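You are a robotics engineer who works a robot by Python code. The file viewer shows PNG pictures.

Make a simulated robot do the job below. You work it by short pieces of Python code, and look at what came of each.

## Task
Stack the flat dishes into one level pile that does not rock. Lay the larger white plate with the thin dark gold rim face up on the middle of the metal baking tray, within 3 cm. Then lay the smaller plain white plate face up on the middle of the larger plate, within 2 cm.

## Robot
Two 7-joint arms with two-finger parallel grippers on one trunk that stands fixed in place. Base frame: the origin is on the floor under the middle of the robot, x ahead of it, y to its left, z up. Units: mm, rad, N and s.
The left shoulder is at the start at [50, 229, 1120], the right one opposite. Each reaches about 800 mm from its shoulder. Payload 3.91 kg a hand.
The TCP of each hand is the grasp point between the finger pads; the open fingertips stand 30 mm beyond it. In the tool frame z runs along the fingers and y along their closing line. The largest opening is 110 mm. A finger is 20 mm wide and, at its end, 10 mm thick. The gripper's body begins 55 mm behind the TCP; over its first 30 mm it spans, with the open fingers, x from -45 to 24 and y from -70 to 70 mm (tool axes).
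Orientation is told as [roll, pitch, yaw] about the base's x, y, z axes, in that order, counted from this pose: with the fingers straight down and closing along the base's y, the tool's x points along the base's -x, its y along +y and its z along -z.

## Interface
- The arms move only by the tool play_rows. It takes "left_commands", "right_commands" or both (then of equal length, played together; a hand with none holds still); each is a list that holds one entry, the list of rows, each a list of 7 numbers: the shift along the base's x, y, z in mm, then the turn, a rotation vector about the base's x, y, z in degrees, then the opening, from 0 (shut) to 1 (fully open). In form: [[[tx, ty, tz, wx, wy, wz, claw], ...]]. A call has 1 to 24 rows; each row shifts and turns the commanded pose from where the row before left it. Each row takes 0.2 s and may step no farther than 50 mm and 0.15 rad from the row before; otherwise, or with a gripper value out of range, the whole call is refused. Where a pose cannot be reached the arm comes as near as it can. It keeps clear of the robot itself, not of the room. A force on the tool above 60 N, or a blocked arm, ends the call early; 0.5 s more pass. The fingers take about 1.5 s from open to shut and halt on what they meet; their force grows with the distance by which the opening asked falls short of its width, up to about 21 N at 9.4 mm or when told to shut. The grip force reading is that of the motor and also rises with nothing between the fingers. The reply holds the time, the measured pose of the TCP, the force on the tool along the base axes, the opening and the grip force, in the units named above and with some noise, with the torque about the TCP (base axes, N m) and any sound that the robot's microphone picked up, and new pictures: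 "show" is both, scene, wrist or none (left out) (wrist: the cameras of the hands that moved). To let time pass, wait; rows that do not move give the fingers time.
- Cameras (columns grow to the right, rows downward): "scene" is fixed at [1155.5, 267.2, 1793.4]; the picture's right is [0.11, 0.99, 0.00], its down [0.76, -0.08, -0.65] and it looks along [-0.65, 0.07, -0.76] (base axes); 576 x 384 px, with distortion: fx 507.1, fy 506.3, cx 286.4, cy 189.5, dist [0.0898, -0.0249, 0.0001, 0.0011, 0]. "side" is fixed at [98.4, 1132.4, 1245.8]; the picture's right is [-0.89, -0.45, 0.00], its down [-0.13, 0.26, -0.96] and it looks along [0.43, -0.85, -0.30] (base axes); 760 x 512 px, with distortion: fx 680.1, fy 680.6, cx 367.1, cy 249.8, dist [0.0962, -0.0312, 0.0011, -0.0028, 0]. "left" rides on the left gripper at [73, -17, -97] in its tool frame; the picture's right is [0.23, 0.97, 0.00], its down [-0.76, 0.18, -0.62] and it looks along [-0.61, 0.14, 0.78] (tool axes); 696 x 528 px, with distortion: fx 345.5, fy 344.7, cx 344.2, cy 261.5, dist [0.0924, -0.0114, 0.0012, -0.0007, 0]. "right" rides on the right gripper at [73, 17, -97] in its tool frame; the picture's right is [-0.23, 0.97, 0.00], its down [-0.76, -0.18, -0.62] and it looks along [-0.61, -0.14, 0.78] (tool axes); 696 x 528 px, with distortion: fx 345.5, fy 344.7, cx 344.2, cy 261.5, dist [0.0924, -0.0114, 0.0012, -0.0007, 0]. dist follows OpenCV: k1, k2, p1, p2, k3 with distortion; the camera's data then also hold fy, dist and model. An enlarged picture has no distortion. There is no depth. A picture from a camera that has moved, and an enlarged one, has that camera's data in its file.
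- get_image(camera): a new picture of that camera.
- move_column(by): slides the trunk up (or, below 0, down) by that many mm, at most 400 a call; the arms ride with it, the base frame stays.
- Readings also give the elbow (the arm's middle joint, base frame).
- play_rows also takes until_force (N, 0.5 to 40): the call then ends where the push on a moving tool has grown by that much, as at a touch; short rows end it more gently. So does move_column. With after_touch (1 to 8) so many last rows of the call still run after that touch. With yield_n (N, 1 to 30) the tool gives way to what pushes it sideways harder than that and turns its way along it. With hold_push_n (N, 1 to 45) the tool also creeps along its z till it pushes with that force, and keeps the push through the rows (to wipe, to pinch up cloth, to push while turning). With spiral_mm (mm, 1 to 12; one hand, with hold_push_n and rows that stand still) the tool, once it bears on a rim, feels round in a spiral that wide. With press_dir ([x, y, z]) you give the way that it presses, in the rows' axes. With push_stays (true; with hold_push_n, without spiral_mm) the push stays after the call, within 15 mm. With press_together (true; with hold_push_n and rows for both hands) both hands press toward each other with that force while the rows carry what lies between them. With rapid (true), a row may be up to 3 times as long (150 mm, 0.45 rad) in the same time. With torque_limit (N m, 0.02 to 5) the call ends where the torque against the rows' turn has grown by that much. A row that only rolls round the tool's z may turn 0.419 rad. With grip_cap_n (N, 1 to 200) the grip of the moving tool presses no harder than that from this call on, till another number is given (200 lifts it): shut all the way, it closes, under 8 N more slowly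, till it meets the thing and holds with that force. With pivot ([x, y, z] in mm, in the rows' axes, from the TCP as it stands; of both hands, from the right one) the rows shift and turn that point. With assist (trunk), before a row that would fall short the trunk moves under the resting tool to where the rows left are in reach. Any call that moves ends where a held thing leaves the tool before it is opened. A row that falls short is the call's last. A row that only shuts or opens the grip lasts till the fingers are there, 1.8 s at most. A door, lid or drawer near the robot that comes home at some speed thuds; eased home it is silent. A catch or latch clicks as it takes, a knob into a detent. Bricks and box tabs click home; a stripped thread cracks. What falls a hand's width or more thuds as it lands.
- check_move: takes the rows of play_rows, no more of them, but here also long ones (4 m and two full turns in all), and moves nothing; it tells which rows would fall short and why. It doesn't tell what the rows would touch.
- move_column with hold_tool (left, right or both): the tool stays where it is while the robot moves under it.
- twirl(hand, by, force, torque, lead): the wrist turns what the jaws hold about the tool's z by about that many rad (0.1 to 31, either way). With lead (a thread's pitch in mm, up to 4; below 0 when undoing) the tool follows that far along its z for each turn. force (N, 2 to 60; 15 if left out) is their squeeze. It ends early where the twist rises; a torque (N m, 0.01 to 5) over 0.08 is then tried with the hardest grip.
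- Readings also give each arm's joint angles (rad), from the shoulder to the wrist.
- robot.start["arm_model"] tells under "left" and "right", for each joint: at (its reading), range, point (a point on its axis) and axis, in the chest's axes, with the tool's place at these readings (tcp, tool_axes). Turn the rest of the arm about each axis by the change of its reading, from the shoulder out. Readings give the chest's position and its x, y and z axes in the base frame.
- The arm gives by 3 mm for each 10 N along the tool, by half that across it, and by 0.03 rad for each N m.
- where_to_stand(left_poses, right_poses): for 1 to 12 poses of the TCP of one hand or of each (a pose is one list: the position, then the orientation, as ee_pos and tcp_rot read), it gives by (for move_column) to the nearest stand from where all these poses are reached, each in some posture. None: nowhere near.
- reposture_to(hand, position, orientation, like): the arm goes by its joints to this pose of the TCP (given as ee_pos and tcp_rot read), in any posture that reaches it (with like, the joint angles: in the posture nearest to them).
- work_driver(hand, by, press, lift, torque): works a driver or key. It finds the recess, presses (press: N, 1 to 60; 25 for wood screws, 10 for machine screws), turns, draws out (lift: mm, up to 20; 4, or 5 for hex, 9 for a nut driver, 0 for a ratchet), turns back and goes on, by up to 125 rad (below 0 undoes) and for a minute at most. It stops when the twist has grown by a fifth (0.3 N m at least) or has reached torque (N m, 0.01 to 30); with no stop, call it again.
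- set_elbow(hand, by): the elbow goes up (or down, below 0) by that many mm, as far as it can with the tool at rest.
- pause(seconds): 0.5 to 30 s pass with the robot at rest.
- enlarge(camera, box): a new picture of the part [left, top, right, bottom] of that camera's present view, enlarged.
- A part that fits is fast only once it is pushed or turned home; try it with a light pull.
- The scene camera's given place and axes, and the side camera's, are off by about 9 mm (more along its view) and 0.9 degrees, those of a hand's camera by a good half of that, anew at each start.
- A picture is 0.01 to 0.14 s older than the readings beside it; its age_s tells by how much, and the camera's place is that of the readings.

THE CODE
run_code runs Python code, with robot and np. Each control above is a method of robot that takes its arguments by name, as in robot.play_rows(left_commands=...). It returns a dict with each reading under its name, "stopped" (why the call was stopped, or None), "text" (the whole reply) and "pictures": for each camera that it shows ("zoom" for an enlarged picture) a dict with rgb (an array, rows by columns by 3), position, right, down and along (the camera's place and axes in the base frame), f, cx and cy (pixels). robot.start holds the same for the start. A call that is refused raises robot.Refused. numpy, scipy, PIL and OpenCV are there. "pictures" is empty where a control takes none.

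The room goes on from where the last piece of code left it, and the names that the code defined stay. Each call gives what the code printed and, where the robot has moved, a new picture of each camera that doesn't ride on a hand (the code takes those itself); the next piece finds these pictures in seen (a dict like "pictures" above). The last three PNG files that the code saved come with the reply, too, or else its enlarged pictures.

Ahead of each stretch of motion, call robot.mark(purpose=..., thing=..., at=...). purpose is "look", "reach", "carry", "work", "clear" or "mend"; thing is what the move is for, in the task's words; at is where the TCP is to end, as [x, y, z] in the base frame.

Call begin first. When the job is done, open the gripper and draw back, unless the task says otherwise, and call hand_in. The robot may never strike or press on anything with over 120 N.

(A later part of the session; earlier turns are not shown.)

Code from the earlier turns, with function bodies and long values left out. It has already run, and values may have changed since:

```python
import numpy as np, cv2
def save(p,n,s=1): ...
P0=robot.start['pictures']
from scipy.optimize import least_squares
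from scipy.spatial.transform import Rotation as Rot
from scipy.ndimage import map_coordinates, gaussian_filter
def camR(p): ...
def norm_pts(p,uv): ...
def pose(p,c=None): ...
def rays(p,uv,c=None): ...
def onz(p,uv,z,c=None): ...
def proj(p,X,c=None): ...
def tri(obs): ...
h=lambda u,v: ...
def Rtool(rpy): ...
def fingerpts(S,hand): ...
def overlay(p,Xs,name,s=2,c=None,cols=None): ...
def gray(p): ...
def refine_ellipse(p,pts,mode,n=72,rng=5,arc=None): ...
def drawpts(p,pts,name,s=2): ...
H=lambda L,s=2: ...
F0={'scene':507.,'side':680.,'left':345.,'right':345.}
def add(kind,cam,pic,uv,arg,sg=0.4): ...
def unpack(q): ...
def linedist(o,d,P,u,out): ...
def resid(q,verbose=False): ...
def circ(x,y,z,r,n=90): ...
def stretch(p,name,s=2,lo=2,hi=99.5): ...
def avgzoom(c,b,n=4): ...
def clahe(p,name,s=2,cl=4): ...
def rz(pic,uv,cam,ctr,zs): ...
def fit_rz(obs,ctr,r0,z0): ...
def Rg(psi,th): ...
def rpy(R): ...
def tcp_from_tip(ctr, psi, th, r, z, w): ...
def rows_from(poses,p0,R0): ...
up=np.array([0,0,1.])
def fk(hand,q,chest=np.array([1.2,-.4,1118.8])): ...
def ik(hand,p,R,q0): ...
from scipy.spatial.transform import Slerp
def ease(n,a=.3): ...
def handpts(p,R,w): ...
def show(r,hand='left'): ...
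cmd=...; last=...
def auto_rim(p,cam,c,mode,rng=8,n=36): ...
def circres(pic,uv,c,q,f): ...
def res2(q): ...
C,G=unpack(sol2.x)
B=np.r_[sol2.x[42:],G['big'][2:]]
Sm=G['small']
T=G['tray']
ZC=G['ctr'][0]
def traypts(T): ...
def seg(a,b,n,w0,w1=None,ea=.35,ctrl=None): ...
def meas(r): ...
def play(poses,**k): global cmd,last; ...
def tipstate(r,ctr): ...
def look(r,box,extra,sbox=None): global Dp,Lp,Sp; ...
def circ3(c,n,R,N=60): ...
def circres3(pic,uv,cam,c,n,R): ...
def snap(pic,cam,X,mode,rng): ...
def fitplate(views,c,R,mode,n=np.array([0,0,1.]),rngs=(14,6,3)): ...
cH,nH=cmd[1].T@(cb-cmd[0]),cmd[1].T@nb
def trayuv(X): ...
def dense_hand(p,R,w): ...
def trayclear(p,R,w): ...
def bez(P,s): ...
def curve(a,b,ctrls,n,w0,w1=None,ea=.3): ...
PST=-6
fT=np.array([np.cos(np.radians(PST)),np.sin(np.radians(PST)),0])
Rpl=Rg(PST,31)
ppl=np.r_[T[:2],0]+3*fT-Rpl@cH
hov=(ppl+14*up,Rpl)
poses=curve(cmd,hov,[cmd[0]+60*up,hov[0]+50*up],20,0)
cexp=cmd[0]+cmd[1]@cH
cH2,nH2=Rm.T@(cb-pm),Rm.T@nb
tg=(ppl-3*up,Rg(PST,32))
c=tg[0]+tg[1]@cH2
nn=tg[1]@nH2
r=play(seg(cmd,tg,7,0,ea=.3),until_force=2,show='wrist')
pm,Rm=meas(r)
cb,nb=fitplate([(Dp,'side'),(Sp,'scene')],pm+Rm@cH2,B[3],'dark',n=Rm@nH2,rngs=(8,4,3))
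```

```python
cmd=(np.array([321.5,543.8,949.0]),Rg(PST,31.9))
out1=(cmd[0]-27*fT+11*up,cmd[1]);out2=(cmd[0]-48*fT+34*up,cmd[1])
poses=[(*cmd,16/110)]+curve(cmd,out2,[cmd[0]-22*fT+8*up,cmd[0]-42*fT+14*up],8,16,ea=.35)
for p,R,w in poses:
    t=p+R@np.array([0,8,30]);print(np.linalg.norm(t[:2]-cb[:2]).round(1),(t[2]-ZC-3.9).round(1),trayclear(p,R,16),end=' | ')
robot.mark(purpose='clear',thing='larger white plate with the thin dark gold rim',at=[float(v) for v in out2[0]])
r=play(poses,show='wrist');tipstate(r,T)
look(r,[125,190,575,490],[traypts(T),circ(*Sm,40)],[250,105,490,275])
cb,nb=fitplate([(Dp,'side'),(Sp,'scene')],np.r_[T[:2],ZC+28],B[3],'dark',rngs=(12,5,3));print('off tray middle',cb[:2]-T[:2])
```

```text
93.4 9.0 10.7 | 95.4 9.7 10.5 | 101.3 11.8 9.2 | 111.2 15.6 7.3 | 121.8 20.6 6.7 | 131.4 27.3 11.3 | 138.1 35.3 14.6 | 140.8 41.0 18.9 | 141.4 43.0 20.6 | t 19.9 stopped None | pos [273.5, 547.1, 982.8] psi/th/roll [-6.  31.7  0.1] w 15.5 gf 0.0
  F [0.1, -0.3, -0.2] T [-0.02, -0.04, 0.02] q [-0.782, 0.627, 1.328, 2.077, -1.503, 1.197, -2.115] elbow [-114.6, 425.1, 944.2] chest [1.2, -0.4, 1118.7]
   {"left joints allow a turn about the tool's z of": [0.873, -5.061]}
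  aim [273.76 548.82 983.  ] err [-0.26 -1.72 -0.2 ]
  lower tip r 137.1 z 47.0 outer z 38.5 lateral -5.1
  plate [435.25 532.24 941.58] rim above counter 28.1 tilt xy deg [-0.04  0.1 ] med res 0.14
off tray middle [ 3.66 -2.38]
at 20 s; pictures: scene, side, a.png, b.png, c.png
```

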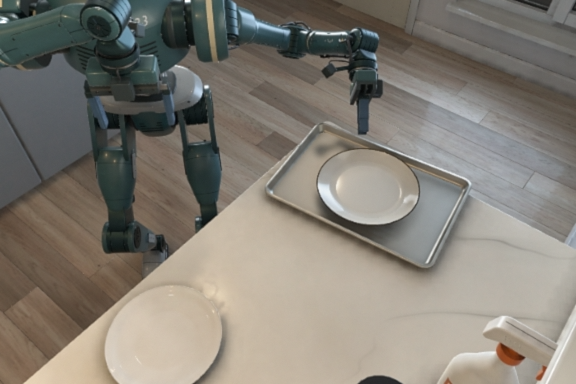

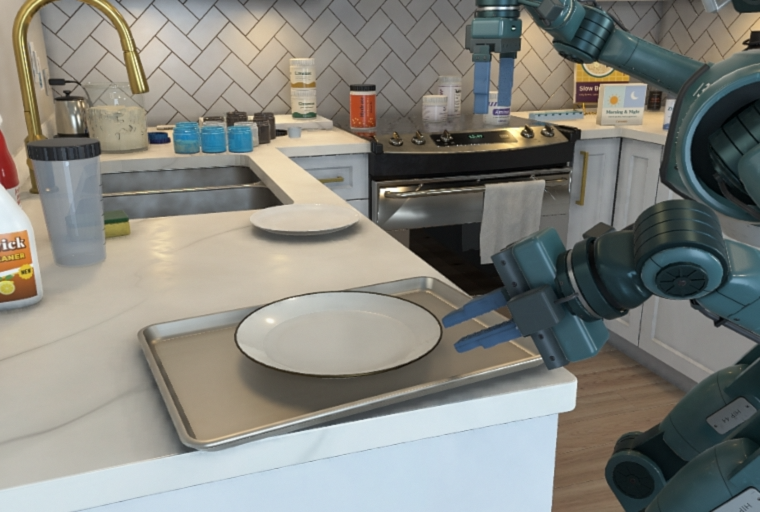

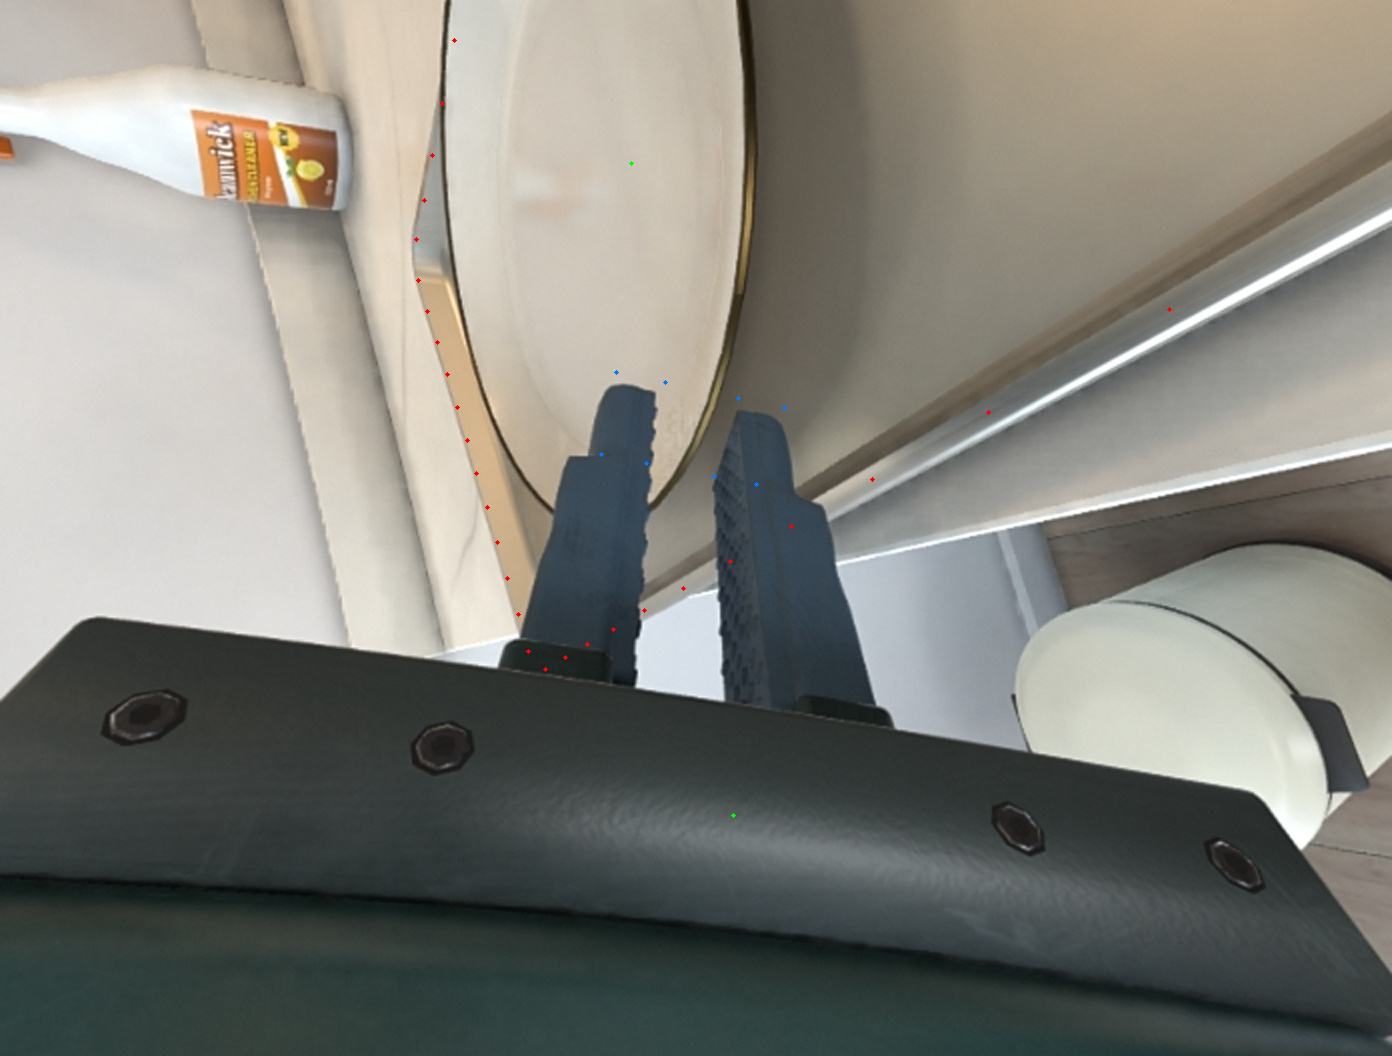

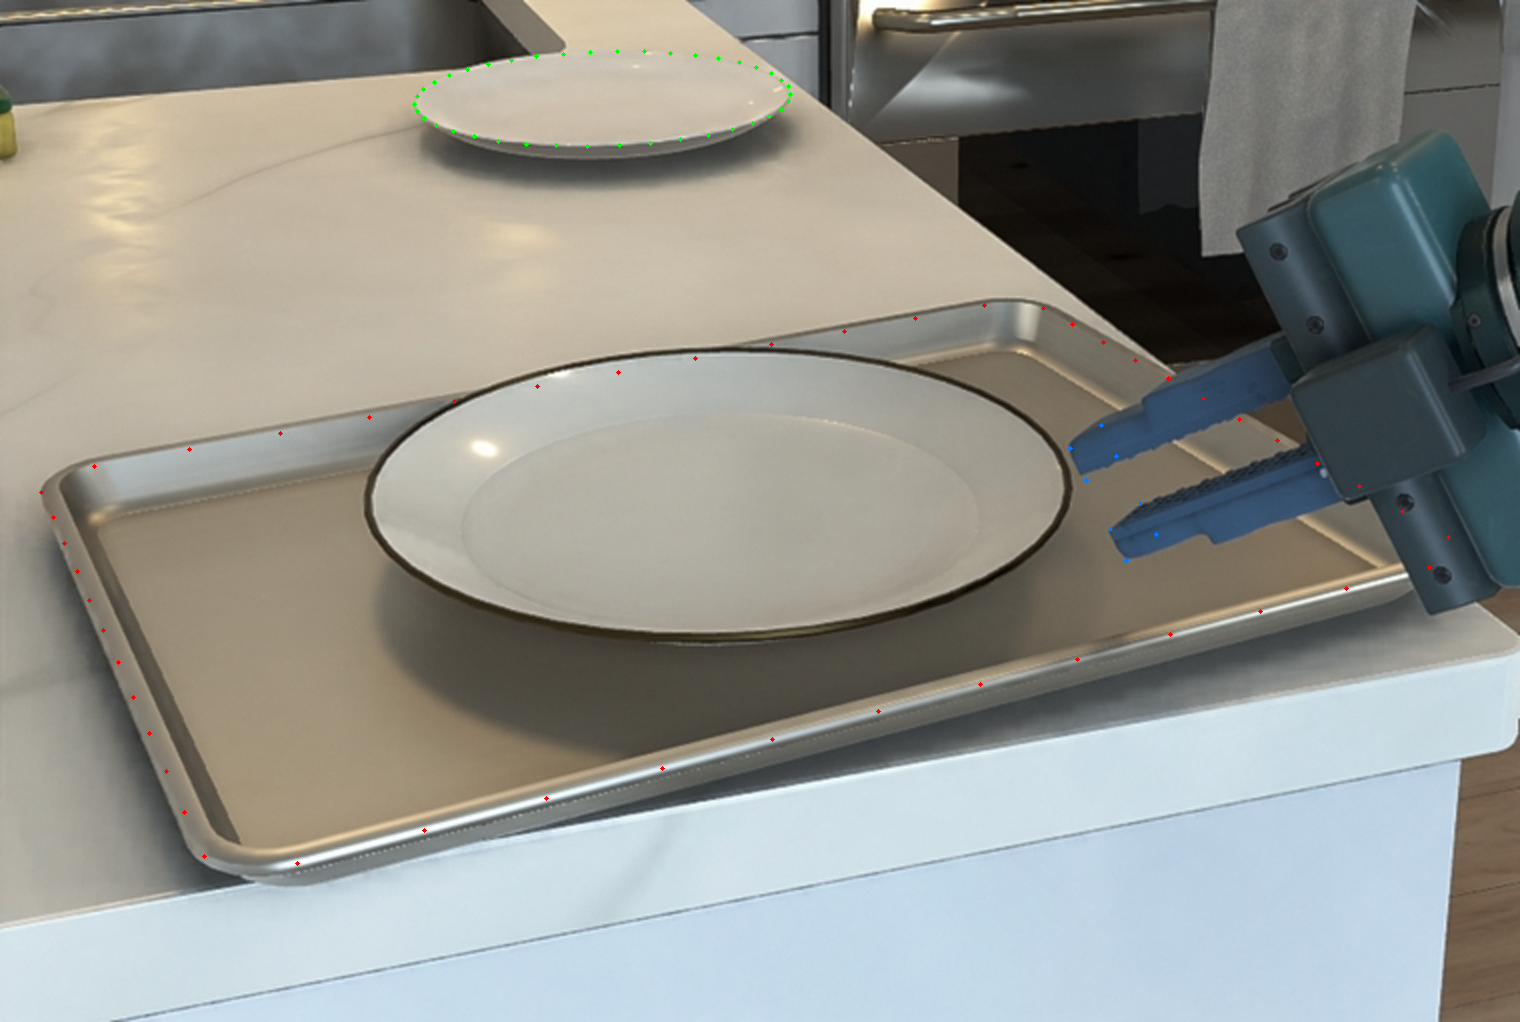

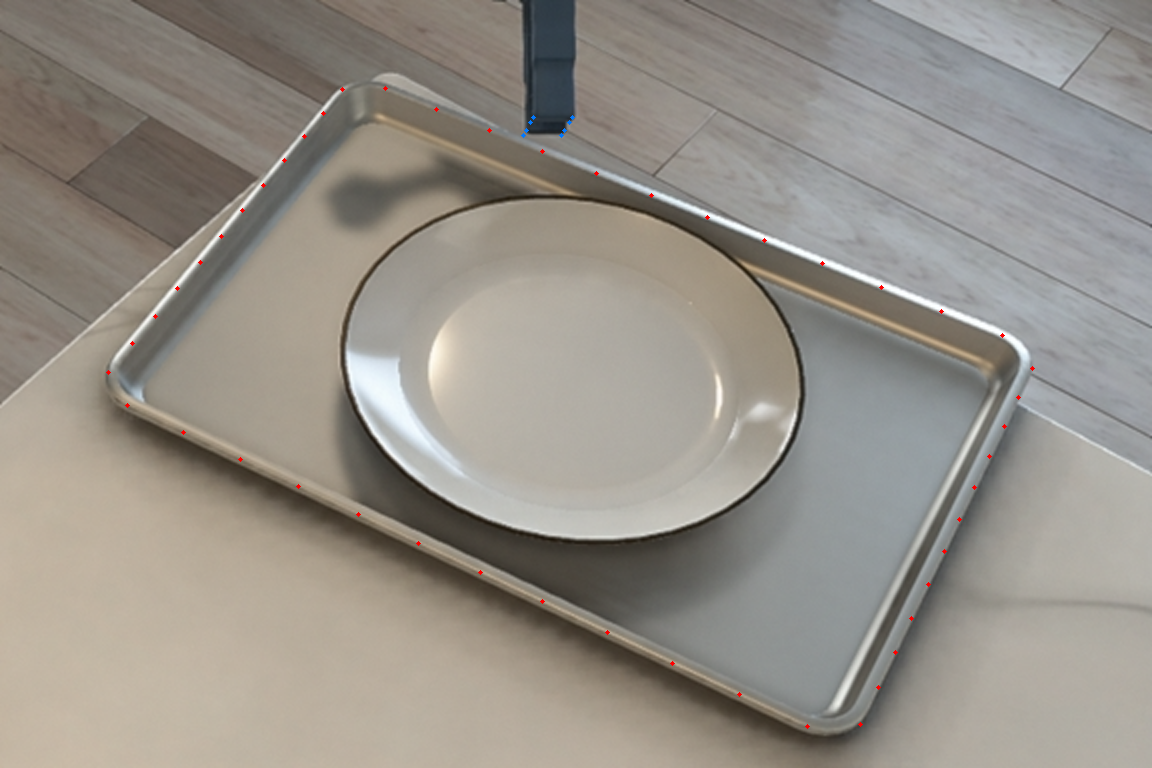

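```python
BP=cb.copy()
def ctr_clear(X,rad):
    z,yaw,x,y=G['ctr'];ea=np.array([np.cos(yaw),np.sin(yaw),0]);eb=np.array([-np.sin(yaw),np.cos(yaw),0]);D=X-[x,y,z+30]
    return (np.linalg.norm(np.maximum(np.c_[-D@ea,D@eb,D[:,2]],0),axis=1)-rad).min().round()
def simarm(poses,q):
    q=np.array(q)
    for p,R,w in poses:
        q,e=ik('left',p,R,q);J=fk('left',q)[2];fa=J[3]+np.linspace(0,1,10)[:,None]*(J[5]-J[3])
        hp=dense_hand(p,R,w*110);rr=np.linalg.norm(hp[:,:2]-BP[:2],axis=1);pc=np.hypot(np.maximum(rr-113,0),np.maximum(hp[:,2]-BP[2]-1,0)).min()
        print(p.round(),q,round(e,1),'elbow',J[3].round(),'arm',ctr_clear(fa,55),'plate',pc.round(),'tray',trayclear(p,R,w*110))
PSS=-27;WS=22
preS=tcp_from_tip(Sm,PSS,33,109,ZC+15,WS);gS=tcp_from_tip(Sm,PSS,33,84.5,ZC+8.8,WS)
poses=curve(cmd,preS,[cmd[0]+np.array([40,-60,45.]),preS[0]+np.array([-90,70,45.])],19,16,WS)
simarm(poses,last['left_joint angles'])
print(robot.check_move(left_commands=[rows_from(poses+[(*gS,.2),(gS[0]+40*up,Rg(PSS,27),0)],*cmd)])['text'])
```

```text
[275. 546. 985.] [-0.78  0.63  1.33  2.08 -1.51  1.2  -2.1 ] 0.0 elbow [-114.  427.  946.] arm 117.0 plate 33.0 tray 23.2
[281. 539. 989.] [-0.78  0.64  1.33  2.11 -1.52  1.19 -2.07] 0.0 elbow [-113.  429.  948.] arm 115.0 plate 29.0 tray 31.0
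[291. 525. 994.] [-0.78  0.66  1.31  2.15 -1.55  1.17 -2.  ] 0.0 elbow [-109.  434.  950.] arm 111.0 plate 25.0 tray 42.2
[306. 507. 999.] [-0.78  0.69  1.27  2.2  -1.59  1.15 -1.92] 0.0 elbow [-103.  441.  953.] arm 104.0 plate 25.0 tray 47.5
[ 325.  483. 1003.] [-0.76  0.74  1.21  2.25 -1.66  1.11 -1.82] 0.0 elbow [-92. 452. 958.] arm 95.0 plate 29.0 tray 50.9
[ 350.  453. 1005.] [-0.74  0.82  1.12  2.3  -1.74  1.07 -1.7 ] 0.0 elbow [-75. 468. 967.] arm 88.0 plate 31.0 tray 57.0
[ 376.  423. 1006.] [-0.7   0.92  1.01  2.32 -1.82  1.02 -1.57] 0.0 elbow [-53. 486. 979.] arm 81.0 plate 31.0 tray 55.5
[ 402.  394. 1005.] [-0.66  1.05  0.88  2.32 -1.9   0.95 -1.44] 0.0 elbow [-25. 505. 999.] arm 77.0 plate 36.0 tray 53.5
[ 428.  364. 1002.] [-0.61  1.2   0.73  2.3  -1.98  0.86 -1.3 ] 0.0 elbow [   7.  522. 1028.] arm 78.0 plate 51.0 tray 40.8
[455. 335. 999.] [-0.59  1.42  0.6   2.26 -2.06  0.71 -1.11] 0.0 elbow [  44.  537. 1079.] arm 94.0 plate 58.0 tray 38.2
[482. 306. 995.] [-0.71  1.67  0.6   2.21 -2.18  0.54 -0.85] 0.1 elbow [  91.  536. 1139.] arm 99.0 plate 72.0 tray 44.6
[509. 277. 990.] [-0.87  1.85  0.69  2.14 -2.29  0.46 -0.65] 0.0 elbow [ 137.  523. 1171.] arm 95.0 plate 92.0 tray 39.4
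[536. 249. 984.] [-1.    2.    0.79  2.05 -2.36  0.42 -0.52] 0.0 elbow [ 178.  505. 1183.] arm 89.0 plate 110.0 tray 50.0
[563. 223. 977.] [-1.1   2.12  0.86  1.95 -2.4   0.4  -0.45] 0.0 elbow [ 214.  484. 1187.] arm 82.0 plate 132.0 tray 64.7
[585. 202. 970.] [-1.14  2.24  0.86  1.86 -2.44  0.36 -0.36] 0.0 elbow [ 242.  463. 1192.] arm 75.0 plate 152.0 tray 80.9
[602. 186. 964.] [-1.14  2.34  0.82  1.79 -2.51  0.32 -0.23] 0.0 elbow [ 262.  441. 1200.] arm 69.0 plate 169.0 tray 97.8
[615. 175. 959.] [-1.14  2.42  0.78  1.73 -2.58  0.29 -0.11] 0.0 elbow [ 276.  424. 1206.] arm 64.0 plate 182.0 tray 111.1
[622. 169. 955.] [-1.14  2.46  0.76  1.7  -2.64  0.27 -0.02] 0.0 elbow [ 285.  412. 1209.] arm 60.0 plate 189.0 tray 119.4
[625. 167. 954.] [-1.14  2.48  0.75  1.68 -2.66  0.27  0.01] 0.0 elbow [ 287.  408. 1211.] arm 59.0 plate 192.0 tray 122.1
left hand would fall short: row 20 (row 20: joint 1, 2 at its end (1 is at the shoulder); short by 5.0 mm and 0.0 rad; another posture of the arm reaches the last pose; with assist the robot looks for a place from which the rows are in reach)
at 20 s; pictures: scene, side
```

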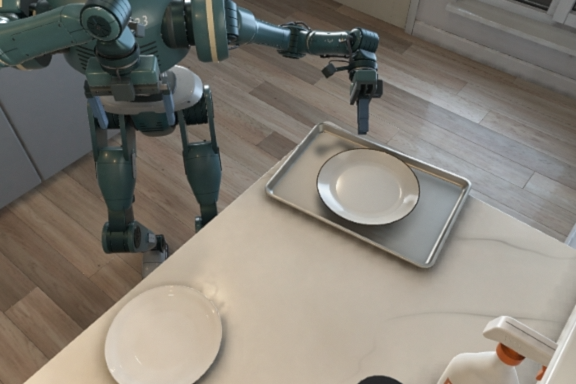

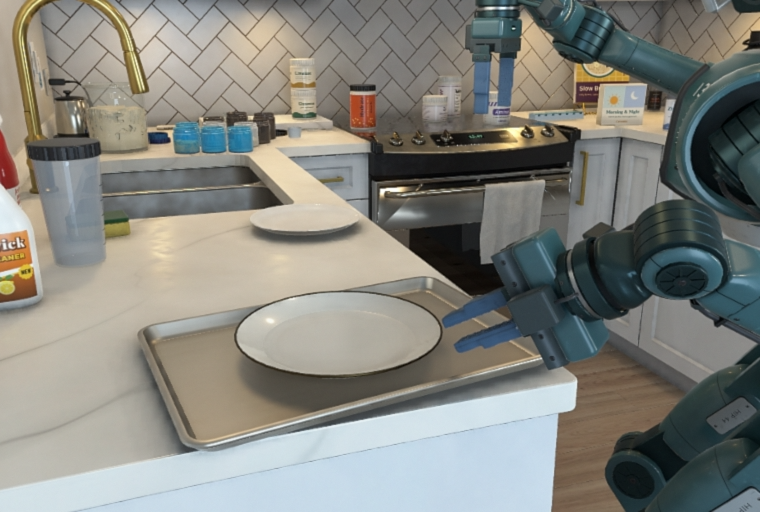

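```python
def simq(poses,q):
    q=np.array(q);Q=[]
    for p,R,w in poses:
        q,e=ik('left',p,R,q);Q.append(q)
    return np.array(Q)
for ps_ in (-31,-34,-38,-45,-55,-65):
    a=tcp_from_tip(Sm,ps_,33,109,ZC+15,WS);g=tcp_from_tip(Sm,ps_,33,82,ZC+7,WS)
    P_=curve(cmd,a,[cmd[0]+np.array([40,-60,45.]),a[0]+np.array([-90,70,45.])],19,16,WS)+seg(a,g,4,WS)+seg(g,(g[0]+40*up,Rg(ps_,26)),4,0)
    Q=simq(P_,last['left_joint angles'])
    print(ps_,Q[18],Q[22],Q[-1],'maxstep',np.abs(np.diff(Q,axis=0)).max().round(2),robot.check_move(left_commands=[rows_from(P_[:19]+[P_[22],P_[-1]],*cmd)])['text'])
```

```text
-31 [-1.14  2.47  0.73  1.63 -2.59  0.15 -0.11] [-1.14  2.56  0.68  1.55 -2.83  0.1   0.2 ] [-1.14  2.49  0.78  1.58 -2.85  0.14  0.16] maxstep 0.24 left hand would fall short: row 20 (row 20: joint 1, 2, 5 at its end (1 is at the shoulder); short by 6.0 mm and 0.0 rad; another posture of the arm reaches the last pose; with assist the robot looks for a place from which the rows are in reach)
-34 [-1.14  2.46  0.71  1.59 -2.32  0.06 -0.41] [-1.14  2.56  0.66  1.51 -2.85  0.02  0.2 ] [-1.14  2.48  0.77  1.54 -2.85  0.05  0.13] maxstep 0.38 left hand would fall short: row 20 (row 20: joint 1, 2 at its end (1 is at the shoulder); short by 14.0 mm and 0.0 rad; another posture of the arm reaches the last pose; with assist the robot looks for a place from which the rows are in reach)
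-38 [-1.14  2.47  0.68  1.52  0.1   0.08 -2.86] [-1.14  2.56  0.65  1.46  0.3   0.09 -2.99] [-1.14  2.48  0.76  1.49  0.24  0.07 -2.99] maxstep 0.46 left hand would fall short: row 20 (row 20: joint 1, 7 at its end (1 is at the shoulder); short by 16.0 mm and 0.0 rad; another posture of the arm reaches the last pose; with assist the robot looks for a place from which the rows are in reach)
-45 [-1.14  2.49  0.65  1.4   0.18  0.29 -2.99] [-1.14  2.56  0.63  1.37  0.24  0.27 -2.99] [-1.14  2.49  0.74  1.38  0.2   0.27 -2.99] maxstep 0.37 left hand would fall short: row 18, 20 (row 18: joint 1, 7 at its end (1 is at the shoulder); short by 7.0 mm and 0.0 rad; another posture of the arm reaches the last pose; with assist the robot looks for a place from which the rows are in reach)
-55 [-1.14  2.52  0.63  1.25  0.13  0.54 -2.99] [-1.14  2.56  0.63  1.26  0.15  0.49 -2.99] [-1.14  2.53  0.71  1.23  0.17  0.53 -2.99] maxstep 0.33 left hand would fall short: row 16, 17, 18, 20 (row 16: joint 1, 7 at its end (1 is at the shoulder); short by 25.0 mm and 0.017 rad; another posture of the arm reaches the last pose; with assist the robot looks for a place from which the rows are in reach)
-65 [-1.14  2.56  0.63  1.13  0.08  0.74 -2.99] [-1.14  2.56  0.65  1.18  0.07  0.66 -2.99] [-1.14  2.56  0.71  1.11  0.13  0.73 -2.99] maxstep 0.34 left hand would fall short: row 14, 15, 16, 17, 18, 20 (row 14: joint 1, 7 at its end (1 is at the shoulder); short by 25.0 mm and 0.052 rad; another posture of the arm reaches the last pose; with assist the robot looks for a place from which the rows are in reach)
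at 20 s; pictures: scene, side
```

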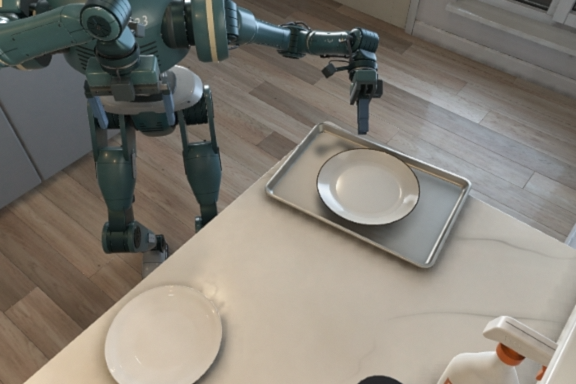

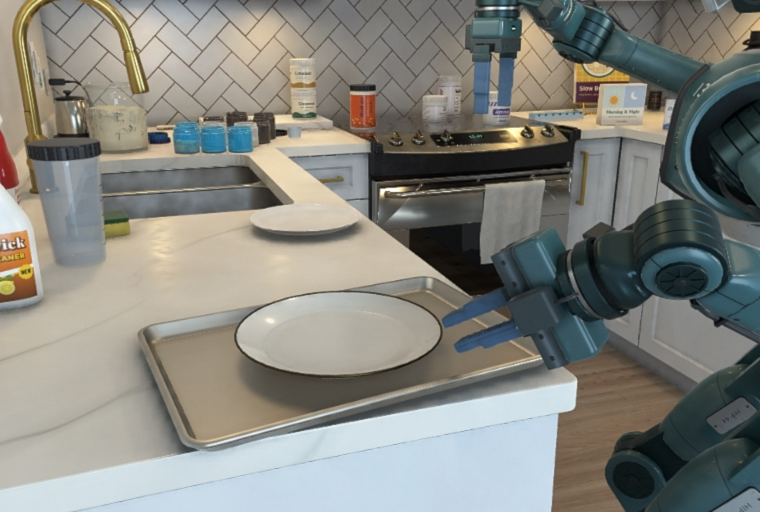

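```python
for dz in (35,50,70):
  for ps_ in (-18,-22,-26):
    a=tcp_from_tip(Sm,ps_,33,109,ZC+15+dz,WS);g=tcp_from_tip(Sm,ps_,33,82,ZC+7+dz,WS)
    c_=(cmd[0]+dz*up,cmd[1]);pl=tcp_from_tip(BP,-6,33,84,ZC+30+dz,3);l_=(g[0]+45*up,Rg(ps_,28))
    P_=[(*c_,.15)]+curve(c_,a,[c_[0]+np.array([40,-60,45.]),a[0]+np.array([-90,70,45.])],18,16,WS)+seg(a,g,4,WS)+seg(g,l_,4,0)+seg(l_,(pl[0]+30*up,pl[1]),18,0)+[(*pl,0)]
    Q=simq(P_,last['left_joint angles'])
    print(dz,ps_,Q[22],Q[26],Q[-1],'step',np.abs(np.diff(Q,axis=0)).max().round(2),robot.check_move(left_commands=[rows_from(P_[:19:2]+[P_[22],P_[26]]+P_[28::3]+P_[-2:],*cmd)])['text'][:130])
```

```text
35 -18 [-1.14  2.56  0.85  1.67 -2.45  0.48 -0.06] [-1.1   2.53  0.9   1.69 -2.49  0.51 -0.04] [-0.74  0.79  1.23  2.04 -1.59  1.14 -1.96] step 0.34 left hand would fall short: row 11 (row 11: joint 1, 2 at its end (1 is at the shoulder); short by 3.0 mm and 0.0 rad; another pos
35 -22 [-1.14  2.55  0.83  1.63 -2.42  0.38 -0.14] [-1.09  2.5   0.88  1.67 -2.46  0.4  -0.12] [-0.7   0.79  1.22  2.04 -1.61  1.17 -1.96] step 0.36 every row is in reach
35 -26 [-1.14  2.53  0.81  1.59 -2.32  0.28 -0.29] [-1.1   2.48  0.88  1.64 -2.37  0.3  -0.27] [-0.71  0.79  1.22  2.04 -1.61  1.16 -1.96] step 0.32 every row is in reach
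50 -18 [-1.14  2.55  0.89  1.65 -2.37  0.5  -0.15] [-1.09  2.51  0.94  1.69 -2.42  0.53 -0.13] [-0.72  0.82  1.26  2.05 -1.59  1.18 -1.94] step 0.28 every row is in reach
50 -22 [-1.14  2.53  0.88  1.63 -2.3   0.41 -0.27] [-1.1   2.48  0.93  1.67 -2.35  0.43 -0.25] [-0.73  0.82  1.26  2.05 -1.58  1.18 -1.94] step 0.26 every row is in reach
50 -26 [-1.14  2.5   0.87  1.6  -2.18  0.31 -0.45] [-1.1   2.46  0.93  1.64 -2.23  0.33 -0.43] [-0.75  0.82  1.27  2.05 -1.57  1.16 -1.94] step 0.22 every row is in reach
70 -18 [-1.14  2.53  0.97  1.66 -2.27  0.54 -0.28] [-1.09  2.49  1.01  1.69 -2.31  0.56 -0.25] [-0.73  0.85  1.31  2.04 -1.57  1.21 -1.9 ] step 0.22 every row is in reach
70 -22 [-1.14  2.5   0.96  1.63 -2.18  0.45 -0.42] [-1.1   2.46  1.    1.66 -2.23  0.46 -0.39] [-0.74  0.86  1.31  2.04 -1.56  1.2  -1.9 ] step 0.2 every row is in reach
70 -26 [-1.14  2.48  0.94  1.6  -2.04  0.36 -0.62] [-1.1   2.44  0.99  1.63 -2.09  0.37 -0.58] [-0.77  0.86  1.32  2.04 -1.55  1.19 -1.9 ] step 0.17 every row is in reach
at 20 s; pictures: scene, side
```

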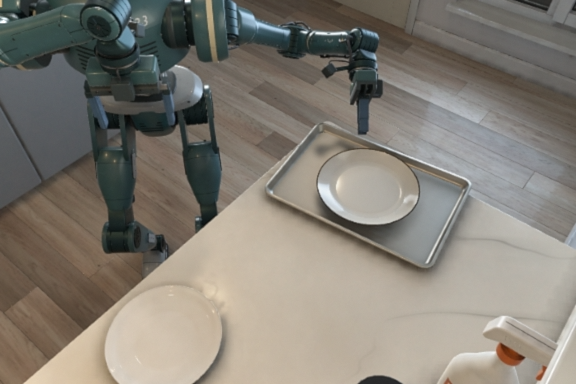

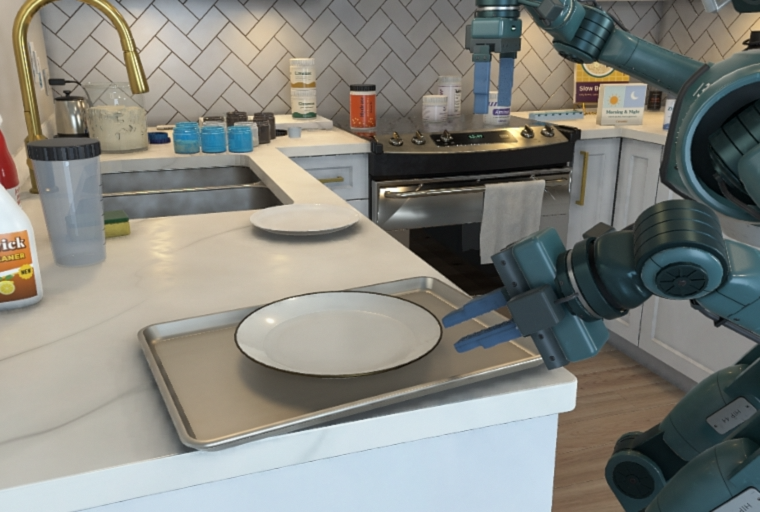

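```python
kn=tri([(P0['scene'],(207,222),C['scene']),(P0['side'],(640,490),C['side'])]);print('knee',kn)
PSS=-23;DZ=65
preS=tcp_from_tip(Sm,PSS,33,116,ZC+22,WS);gS=tcp_from_tip(Sm,PSS,33,84.5,ZC+8.8,WS)
hi=(preS[0]+DZ*up,preS[1])
poses=curve(cmd,hi,[cmd[0]+np.array([50,-65,45.]),hi[0]+np.array([-100,100,10.])],18,16,WS)
simarm(poses[::2],last['left_joint angles'])
robot.mark(purpose='reach',thing='smaller plain white plate',at=[float(v) for v in gS[0]])
r=play(poses)
sc=robot.enlarge(camera='scene',box=[85,230,300,384])['pictures']['zoom'];overlay(sc,[circ(*Sm,40),fingerpts(r,'left')],'a.png',c=C['scene'])
```

```text
knee (array([158.99, 121.55, 536.54]), [np.float64(33.87269895223168), np.float64(33.872698952231886)])
[276. 546. 985.] [-0.78  0.63  1.33  2.08 -1.51  1.2  -2.1 ] 0.0 elbow [-114.  427.  946.] arm 117.0 plate 33.0 tray 23.3
[294. 524. 996.] [-0.78  0.67  1.3   2.16 -1.55  1.17 -1.99] 0.0 elbow [-108.  436.  951.] arm 110.0 plate 25.0 tray 44.5
[ 332.  478. 1009.] [-0.75  0.77  1.21  2.26 -1.67  1.11 -1.78] 0.0 elbow [-86. 458. 962.] arm 97.0 plate 35.0 tray 57.8
[ 385.  416. 1020.] [-0.69  0.99  1.01  2.33 -1.83  1.02 -1.49] 0.0 elbow [-40. 497. 992.] arm 90.0 plate 46.0 tray 69.6
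[ 439.  353. 1026.] [-0.67  1.33  0.81  2.3  -1.98  0.84 -1.16] 0.1 elbow [  25.  533. 1063.] arm 101.0 plate 74.0 tray 61.8
[ 493.  292. 1029.] [-0.83  1.74  0.83  2.2  -2.12  0.64 -0.8 ] 0.1 elbow [ 109.  532. 1153.] arm 134.0 plate 104.0 tray 79.0
[ 549.  231. 1030.] [-1.    2.05  0.93  2.03 -2.19  0.56 -0.58] 0.0 elbow [ 191.  496. 1194.] arm 134.0 plate 154.0 tray 99.6
[ 591.  186. 1028.] [-1.09  2.26  0.99  1.88 -2.2   0.53 -0.51] 0.0 elbow [ 242.  458. 1206.] arm 133.0 plate 193.0 tray 132.0
[ 612.  164. 1026.] [-1.13  2.36  1.01  1.78 -2.19  0.52 -0.49] 0.0 elbow [ 264.  436. 1208.] arm 131.0 plate 216.0 tray 151.0
t 23.9 stopped None | pos [614.3, 163.0, 1026.8] psi/th/roll [-23.2  33.    0.4] w 21.7 gf 0.1
  F [0.7, -0.4, 0.0] T [0.01, -0.01, 0.0] q [-1.004, 2.44, 0.829, 1.765, -2.218, 0.41, -0.335] elbow [262.5, 420.9, 1237.2] chest [0.5, 1.0, 1119.2]
   {"left joints allow a turn about the tool's z of": [2.967, -3.491]}
  aim [ 614.8   161.57 1026.03] err [-0.5   1.43  0.77]
at 24 s; pictures: scene, side, a.png
```

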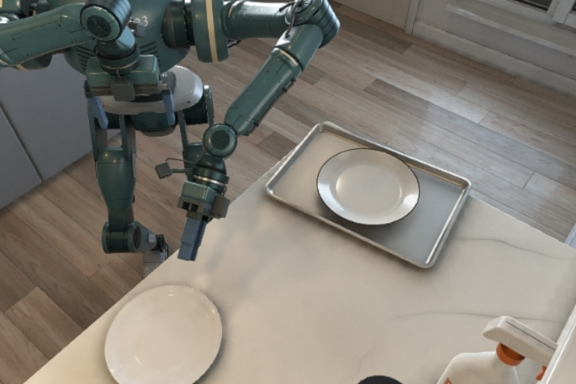

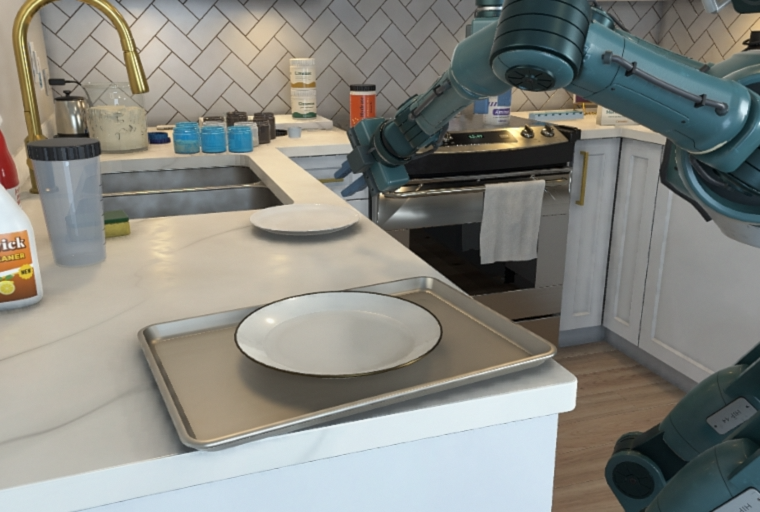

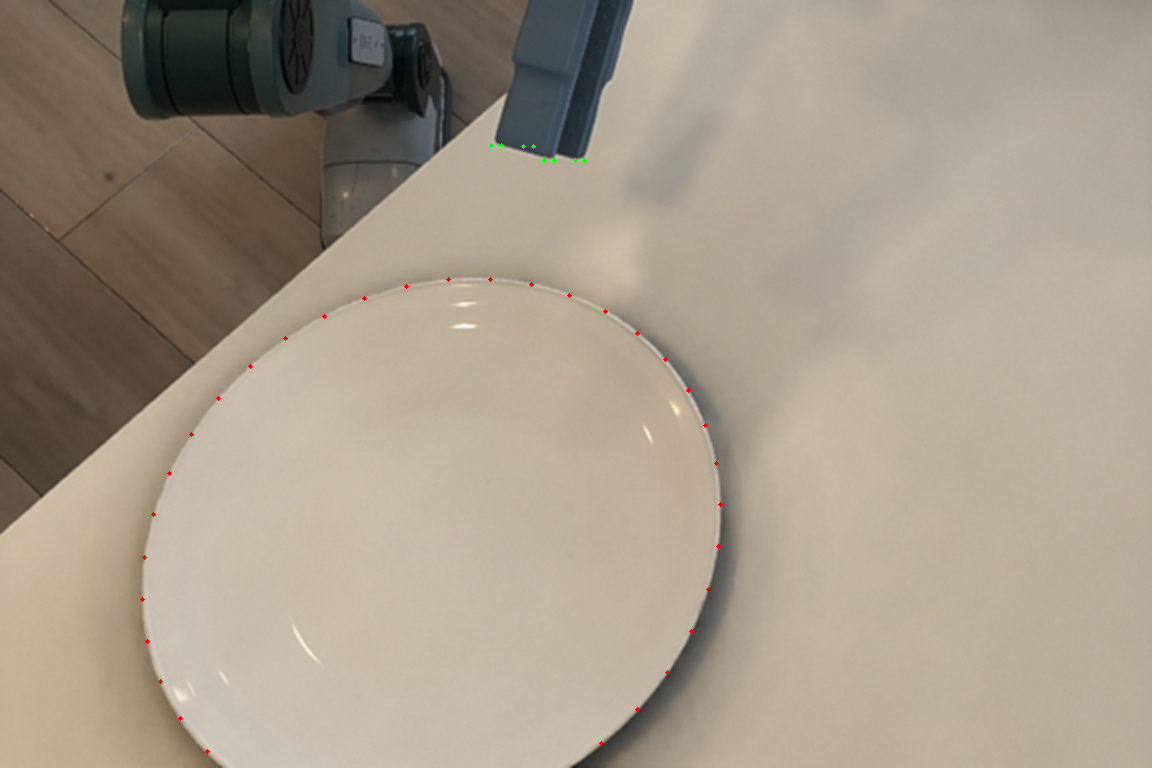

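```python
r=robot.move_column(by=-DZ);last=r;show(r);cmd=preS;print(cmd[0]);tipstate(r,Sm)
look(r,[240,160,420,280],[circ(*Sm,60)])
```

```text
t 25.2 stopped None | pos [613.9, 163.3, 962.3] psi/th/roll [-23.3  33.    0.4] w 21.7 gf 0.1
  F [0.5, -0.1, -0.3] T [0.0, -0.01, 0.03] q [-1.005, 2.438, 0.831, 1.766, -2.218, 0.412, -0.337] elbow [264.2, 417.5, 1175.7] chest [-0.2, -0.1, 1055.0]
[614.8  161.57 961.03]
  lower tip r 117.4 z 23.4 outer z 15.0 lateral -5.5
at 25 s; pictures: scene, side, a.png, b.png
```

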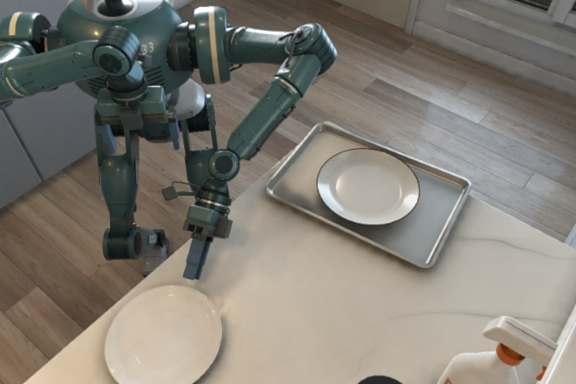

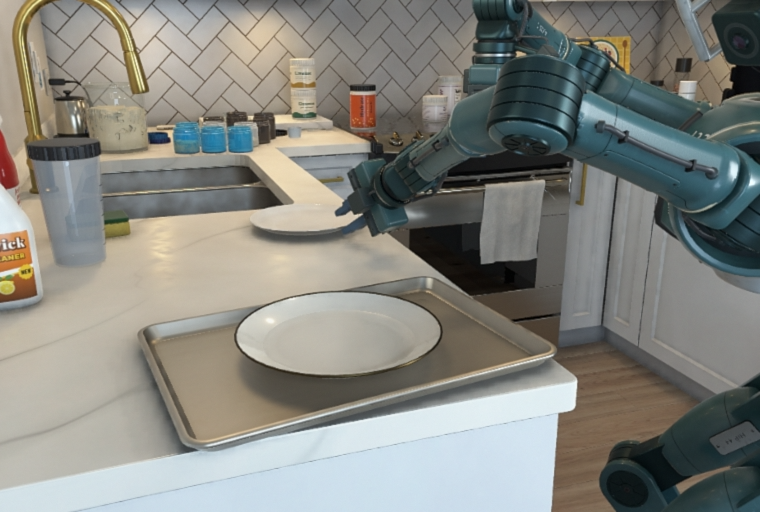

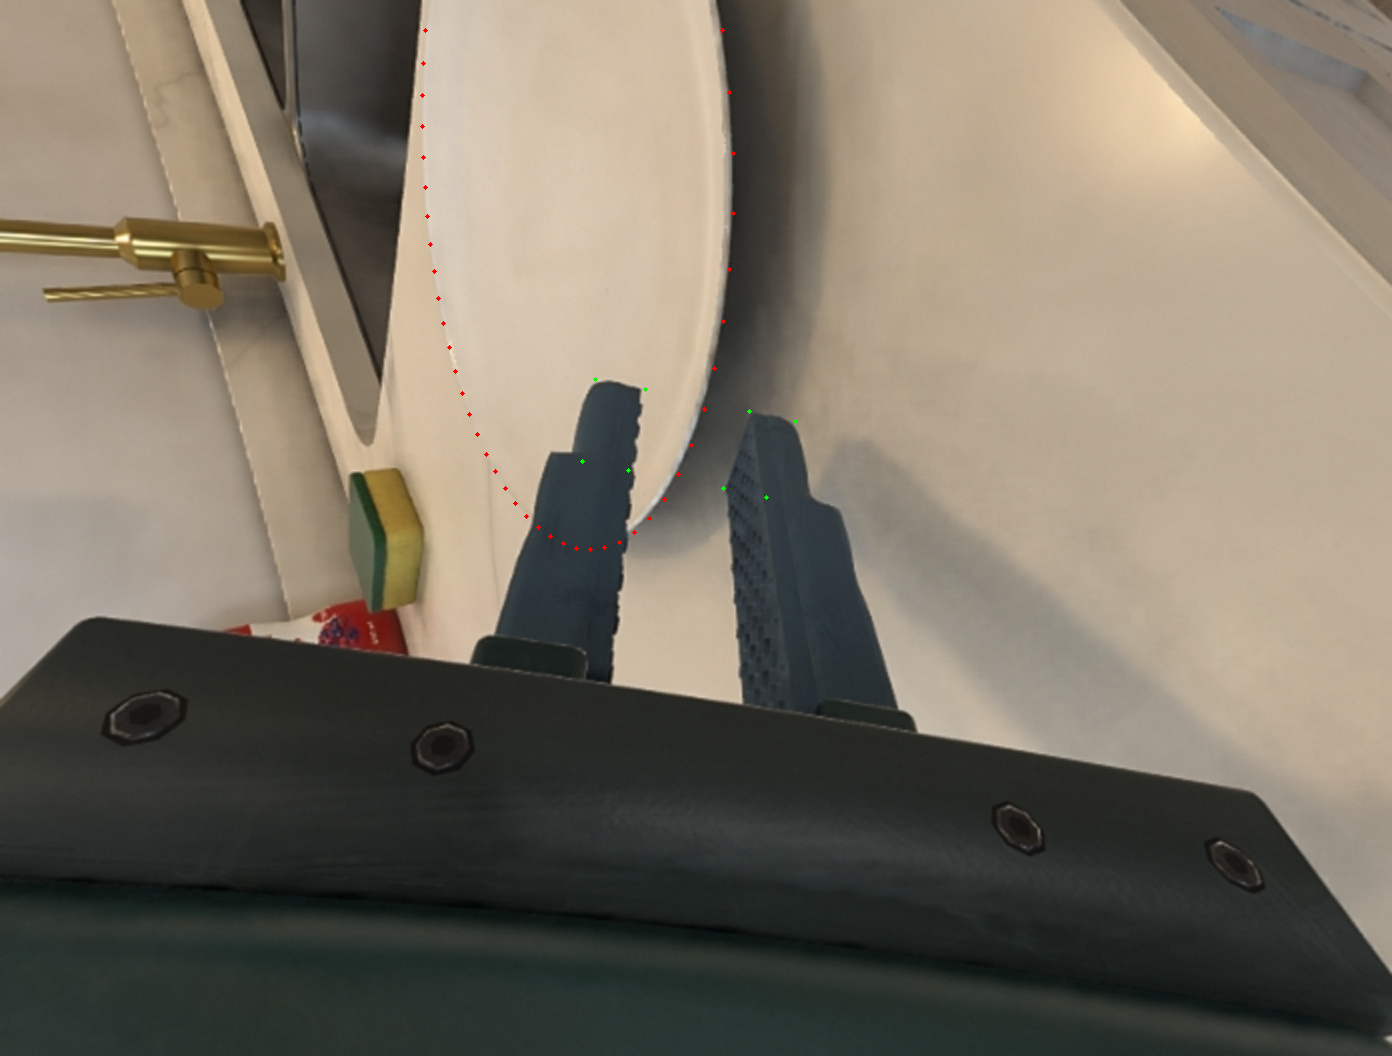

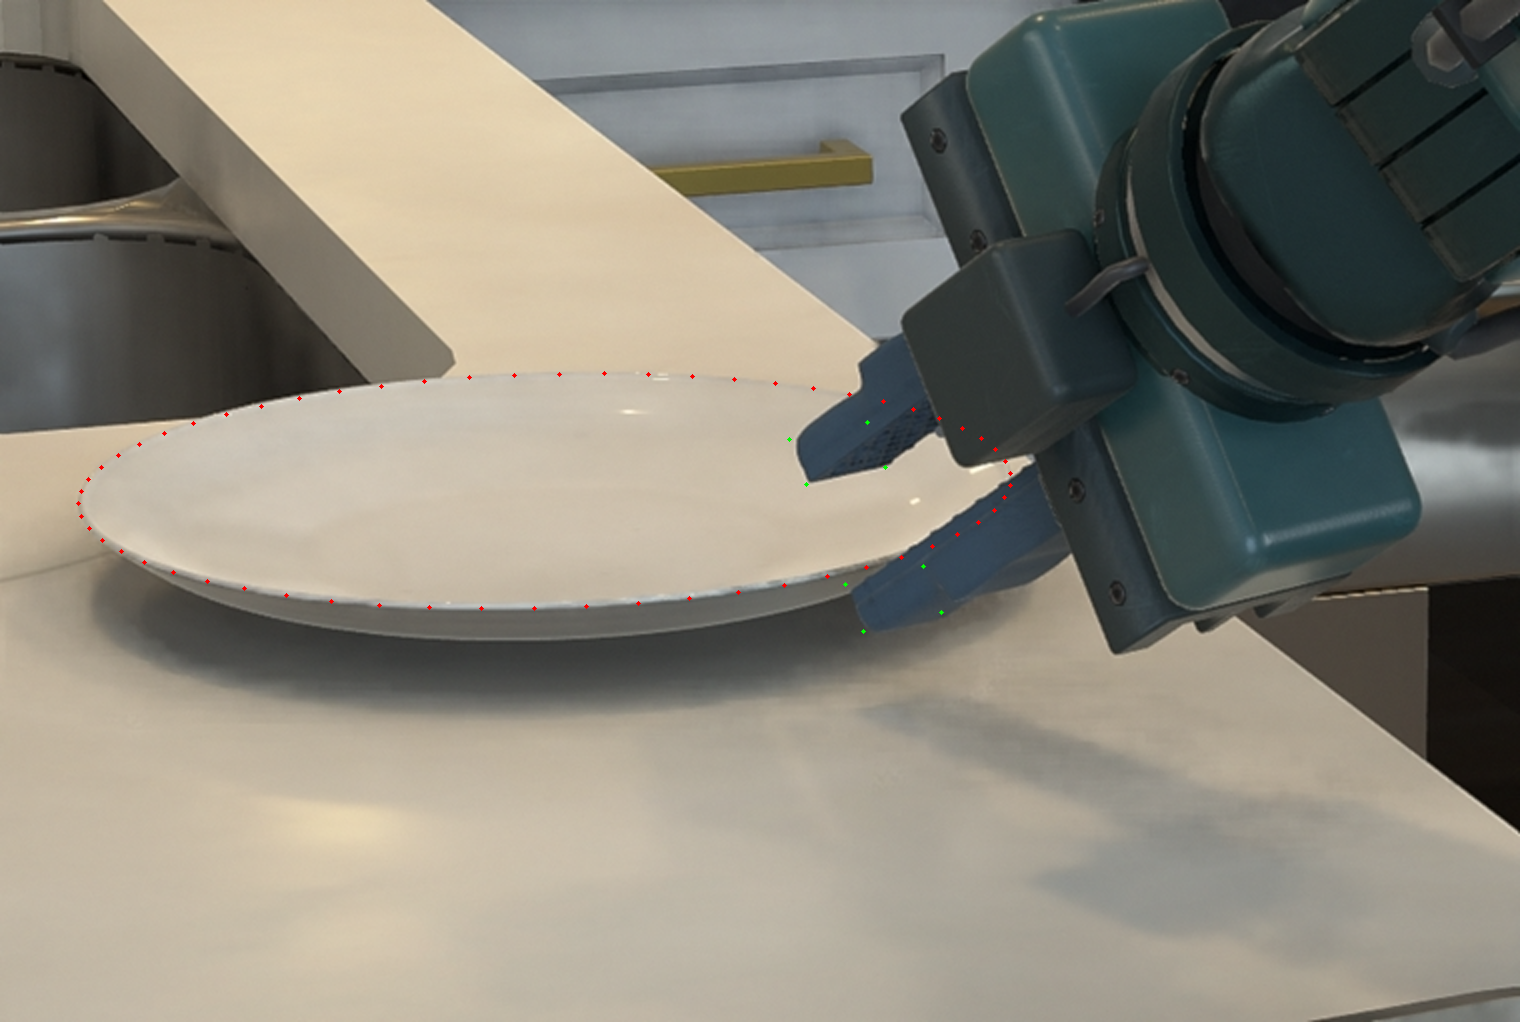

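```python
def tipstate(r,ctr):
    p,R=meas(r);t=p+R@np.array([0,r['left_gripper_width']/2,30]);o=t+10*R[:,1]
    print('  lower tip r',np.linalg.norm(t[:2]-ctr[:2]).round(1),'z',(t[2]-ZC).round(1),'outer z',(o[2]-ZC).round(1),'lateral',((ctr[:2]-t[:2])@R[:2,0]).round(1))
cmd=(preS[0]+np.array([-.5,.8,.9]),preS[1])
fS=np.array([np.cos(np.radians(PSS)),np.sin(np.radians(PSS)),0])
gS=tcp_from_tip(Sm,PSS,33,83.5,ZC+8.4,21.7)
r=play(curve(cmd,gS,[gS[0]-16*fS+1*up],8,WS,ea=.25),until_force=3,show='wrist');tipstate(r,Sm)
look(r,[240,160,420,280],[circ(*Sm,60)],[85,250,270,384])
```

```text
t 27.5 stopped stopped in row 8 (left hand): the force on the tool changed by as much as was asked; the commanded pose now lies on the row's line, as far along as the tool got | pos [640.9, 151.3, 948.4] psi/th/roll [-23.2  32.9   0.3] w 21.5 gf 0.1
  F [1.3, -0.2, 2.1] T [0.01, -0.07, 0.0] q [-1.079, 2.519, 0.845, 1.644, -2.218, 0.372, -0.332] elbow [286.9, 400.1, 1166.8] chest [-0.1, -0.2, 1055.0]
   {"left joints allow a turn about the tool's z of": [2.793, -3.491], 'stopped in row 8 (left hand)': "the force on the tool changed by as much as was asked; the commanded pose now lies on the row's line, as far along as the tool got"}
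  aim [644.65 148.9  947.3 ] err [-3.75  2.4   1.1 ]
  lower tip r 87.8 z 9.6 outer z 1.2 lateral 0.6
at 28 s; pictures: scene, side, a.png, b.png, c.png
```

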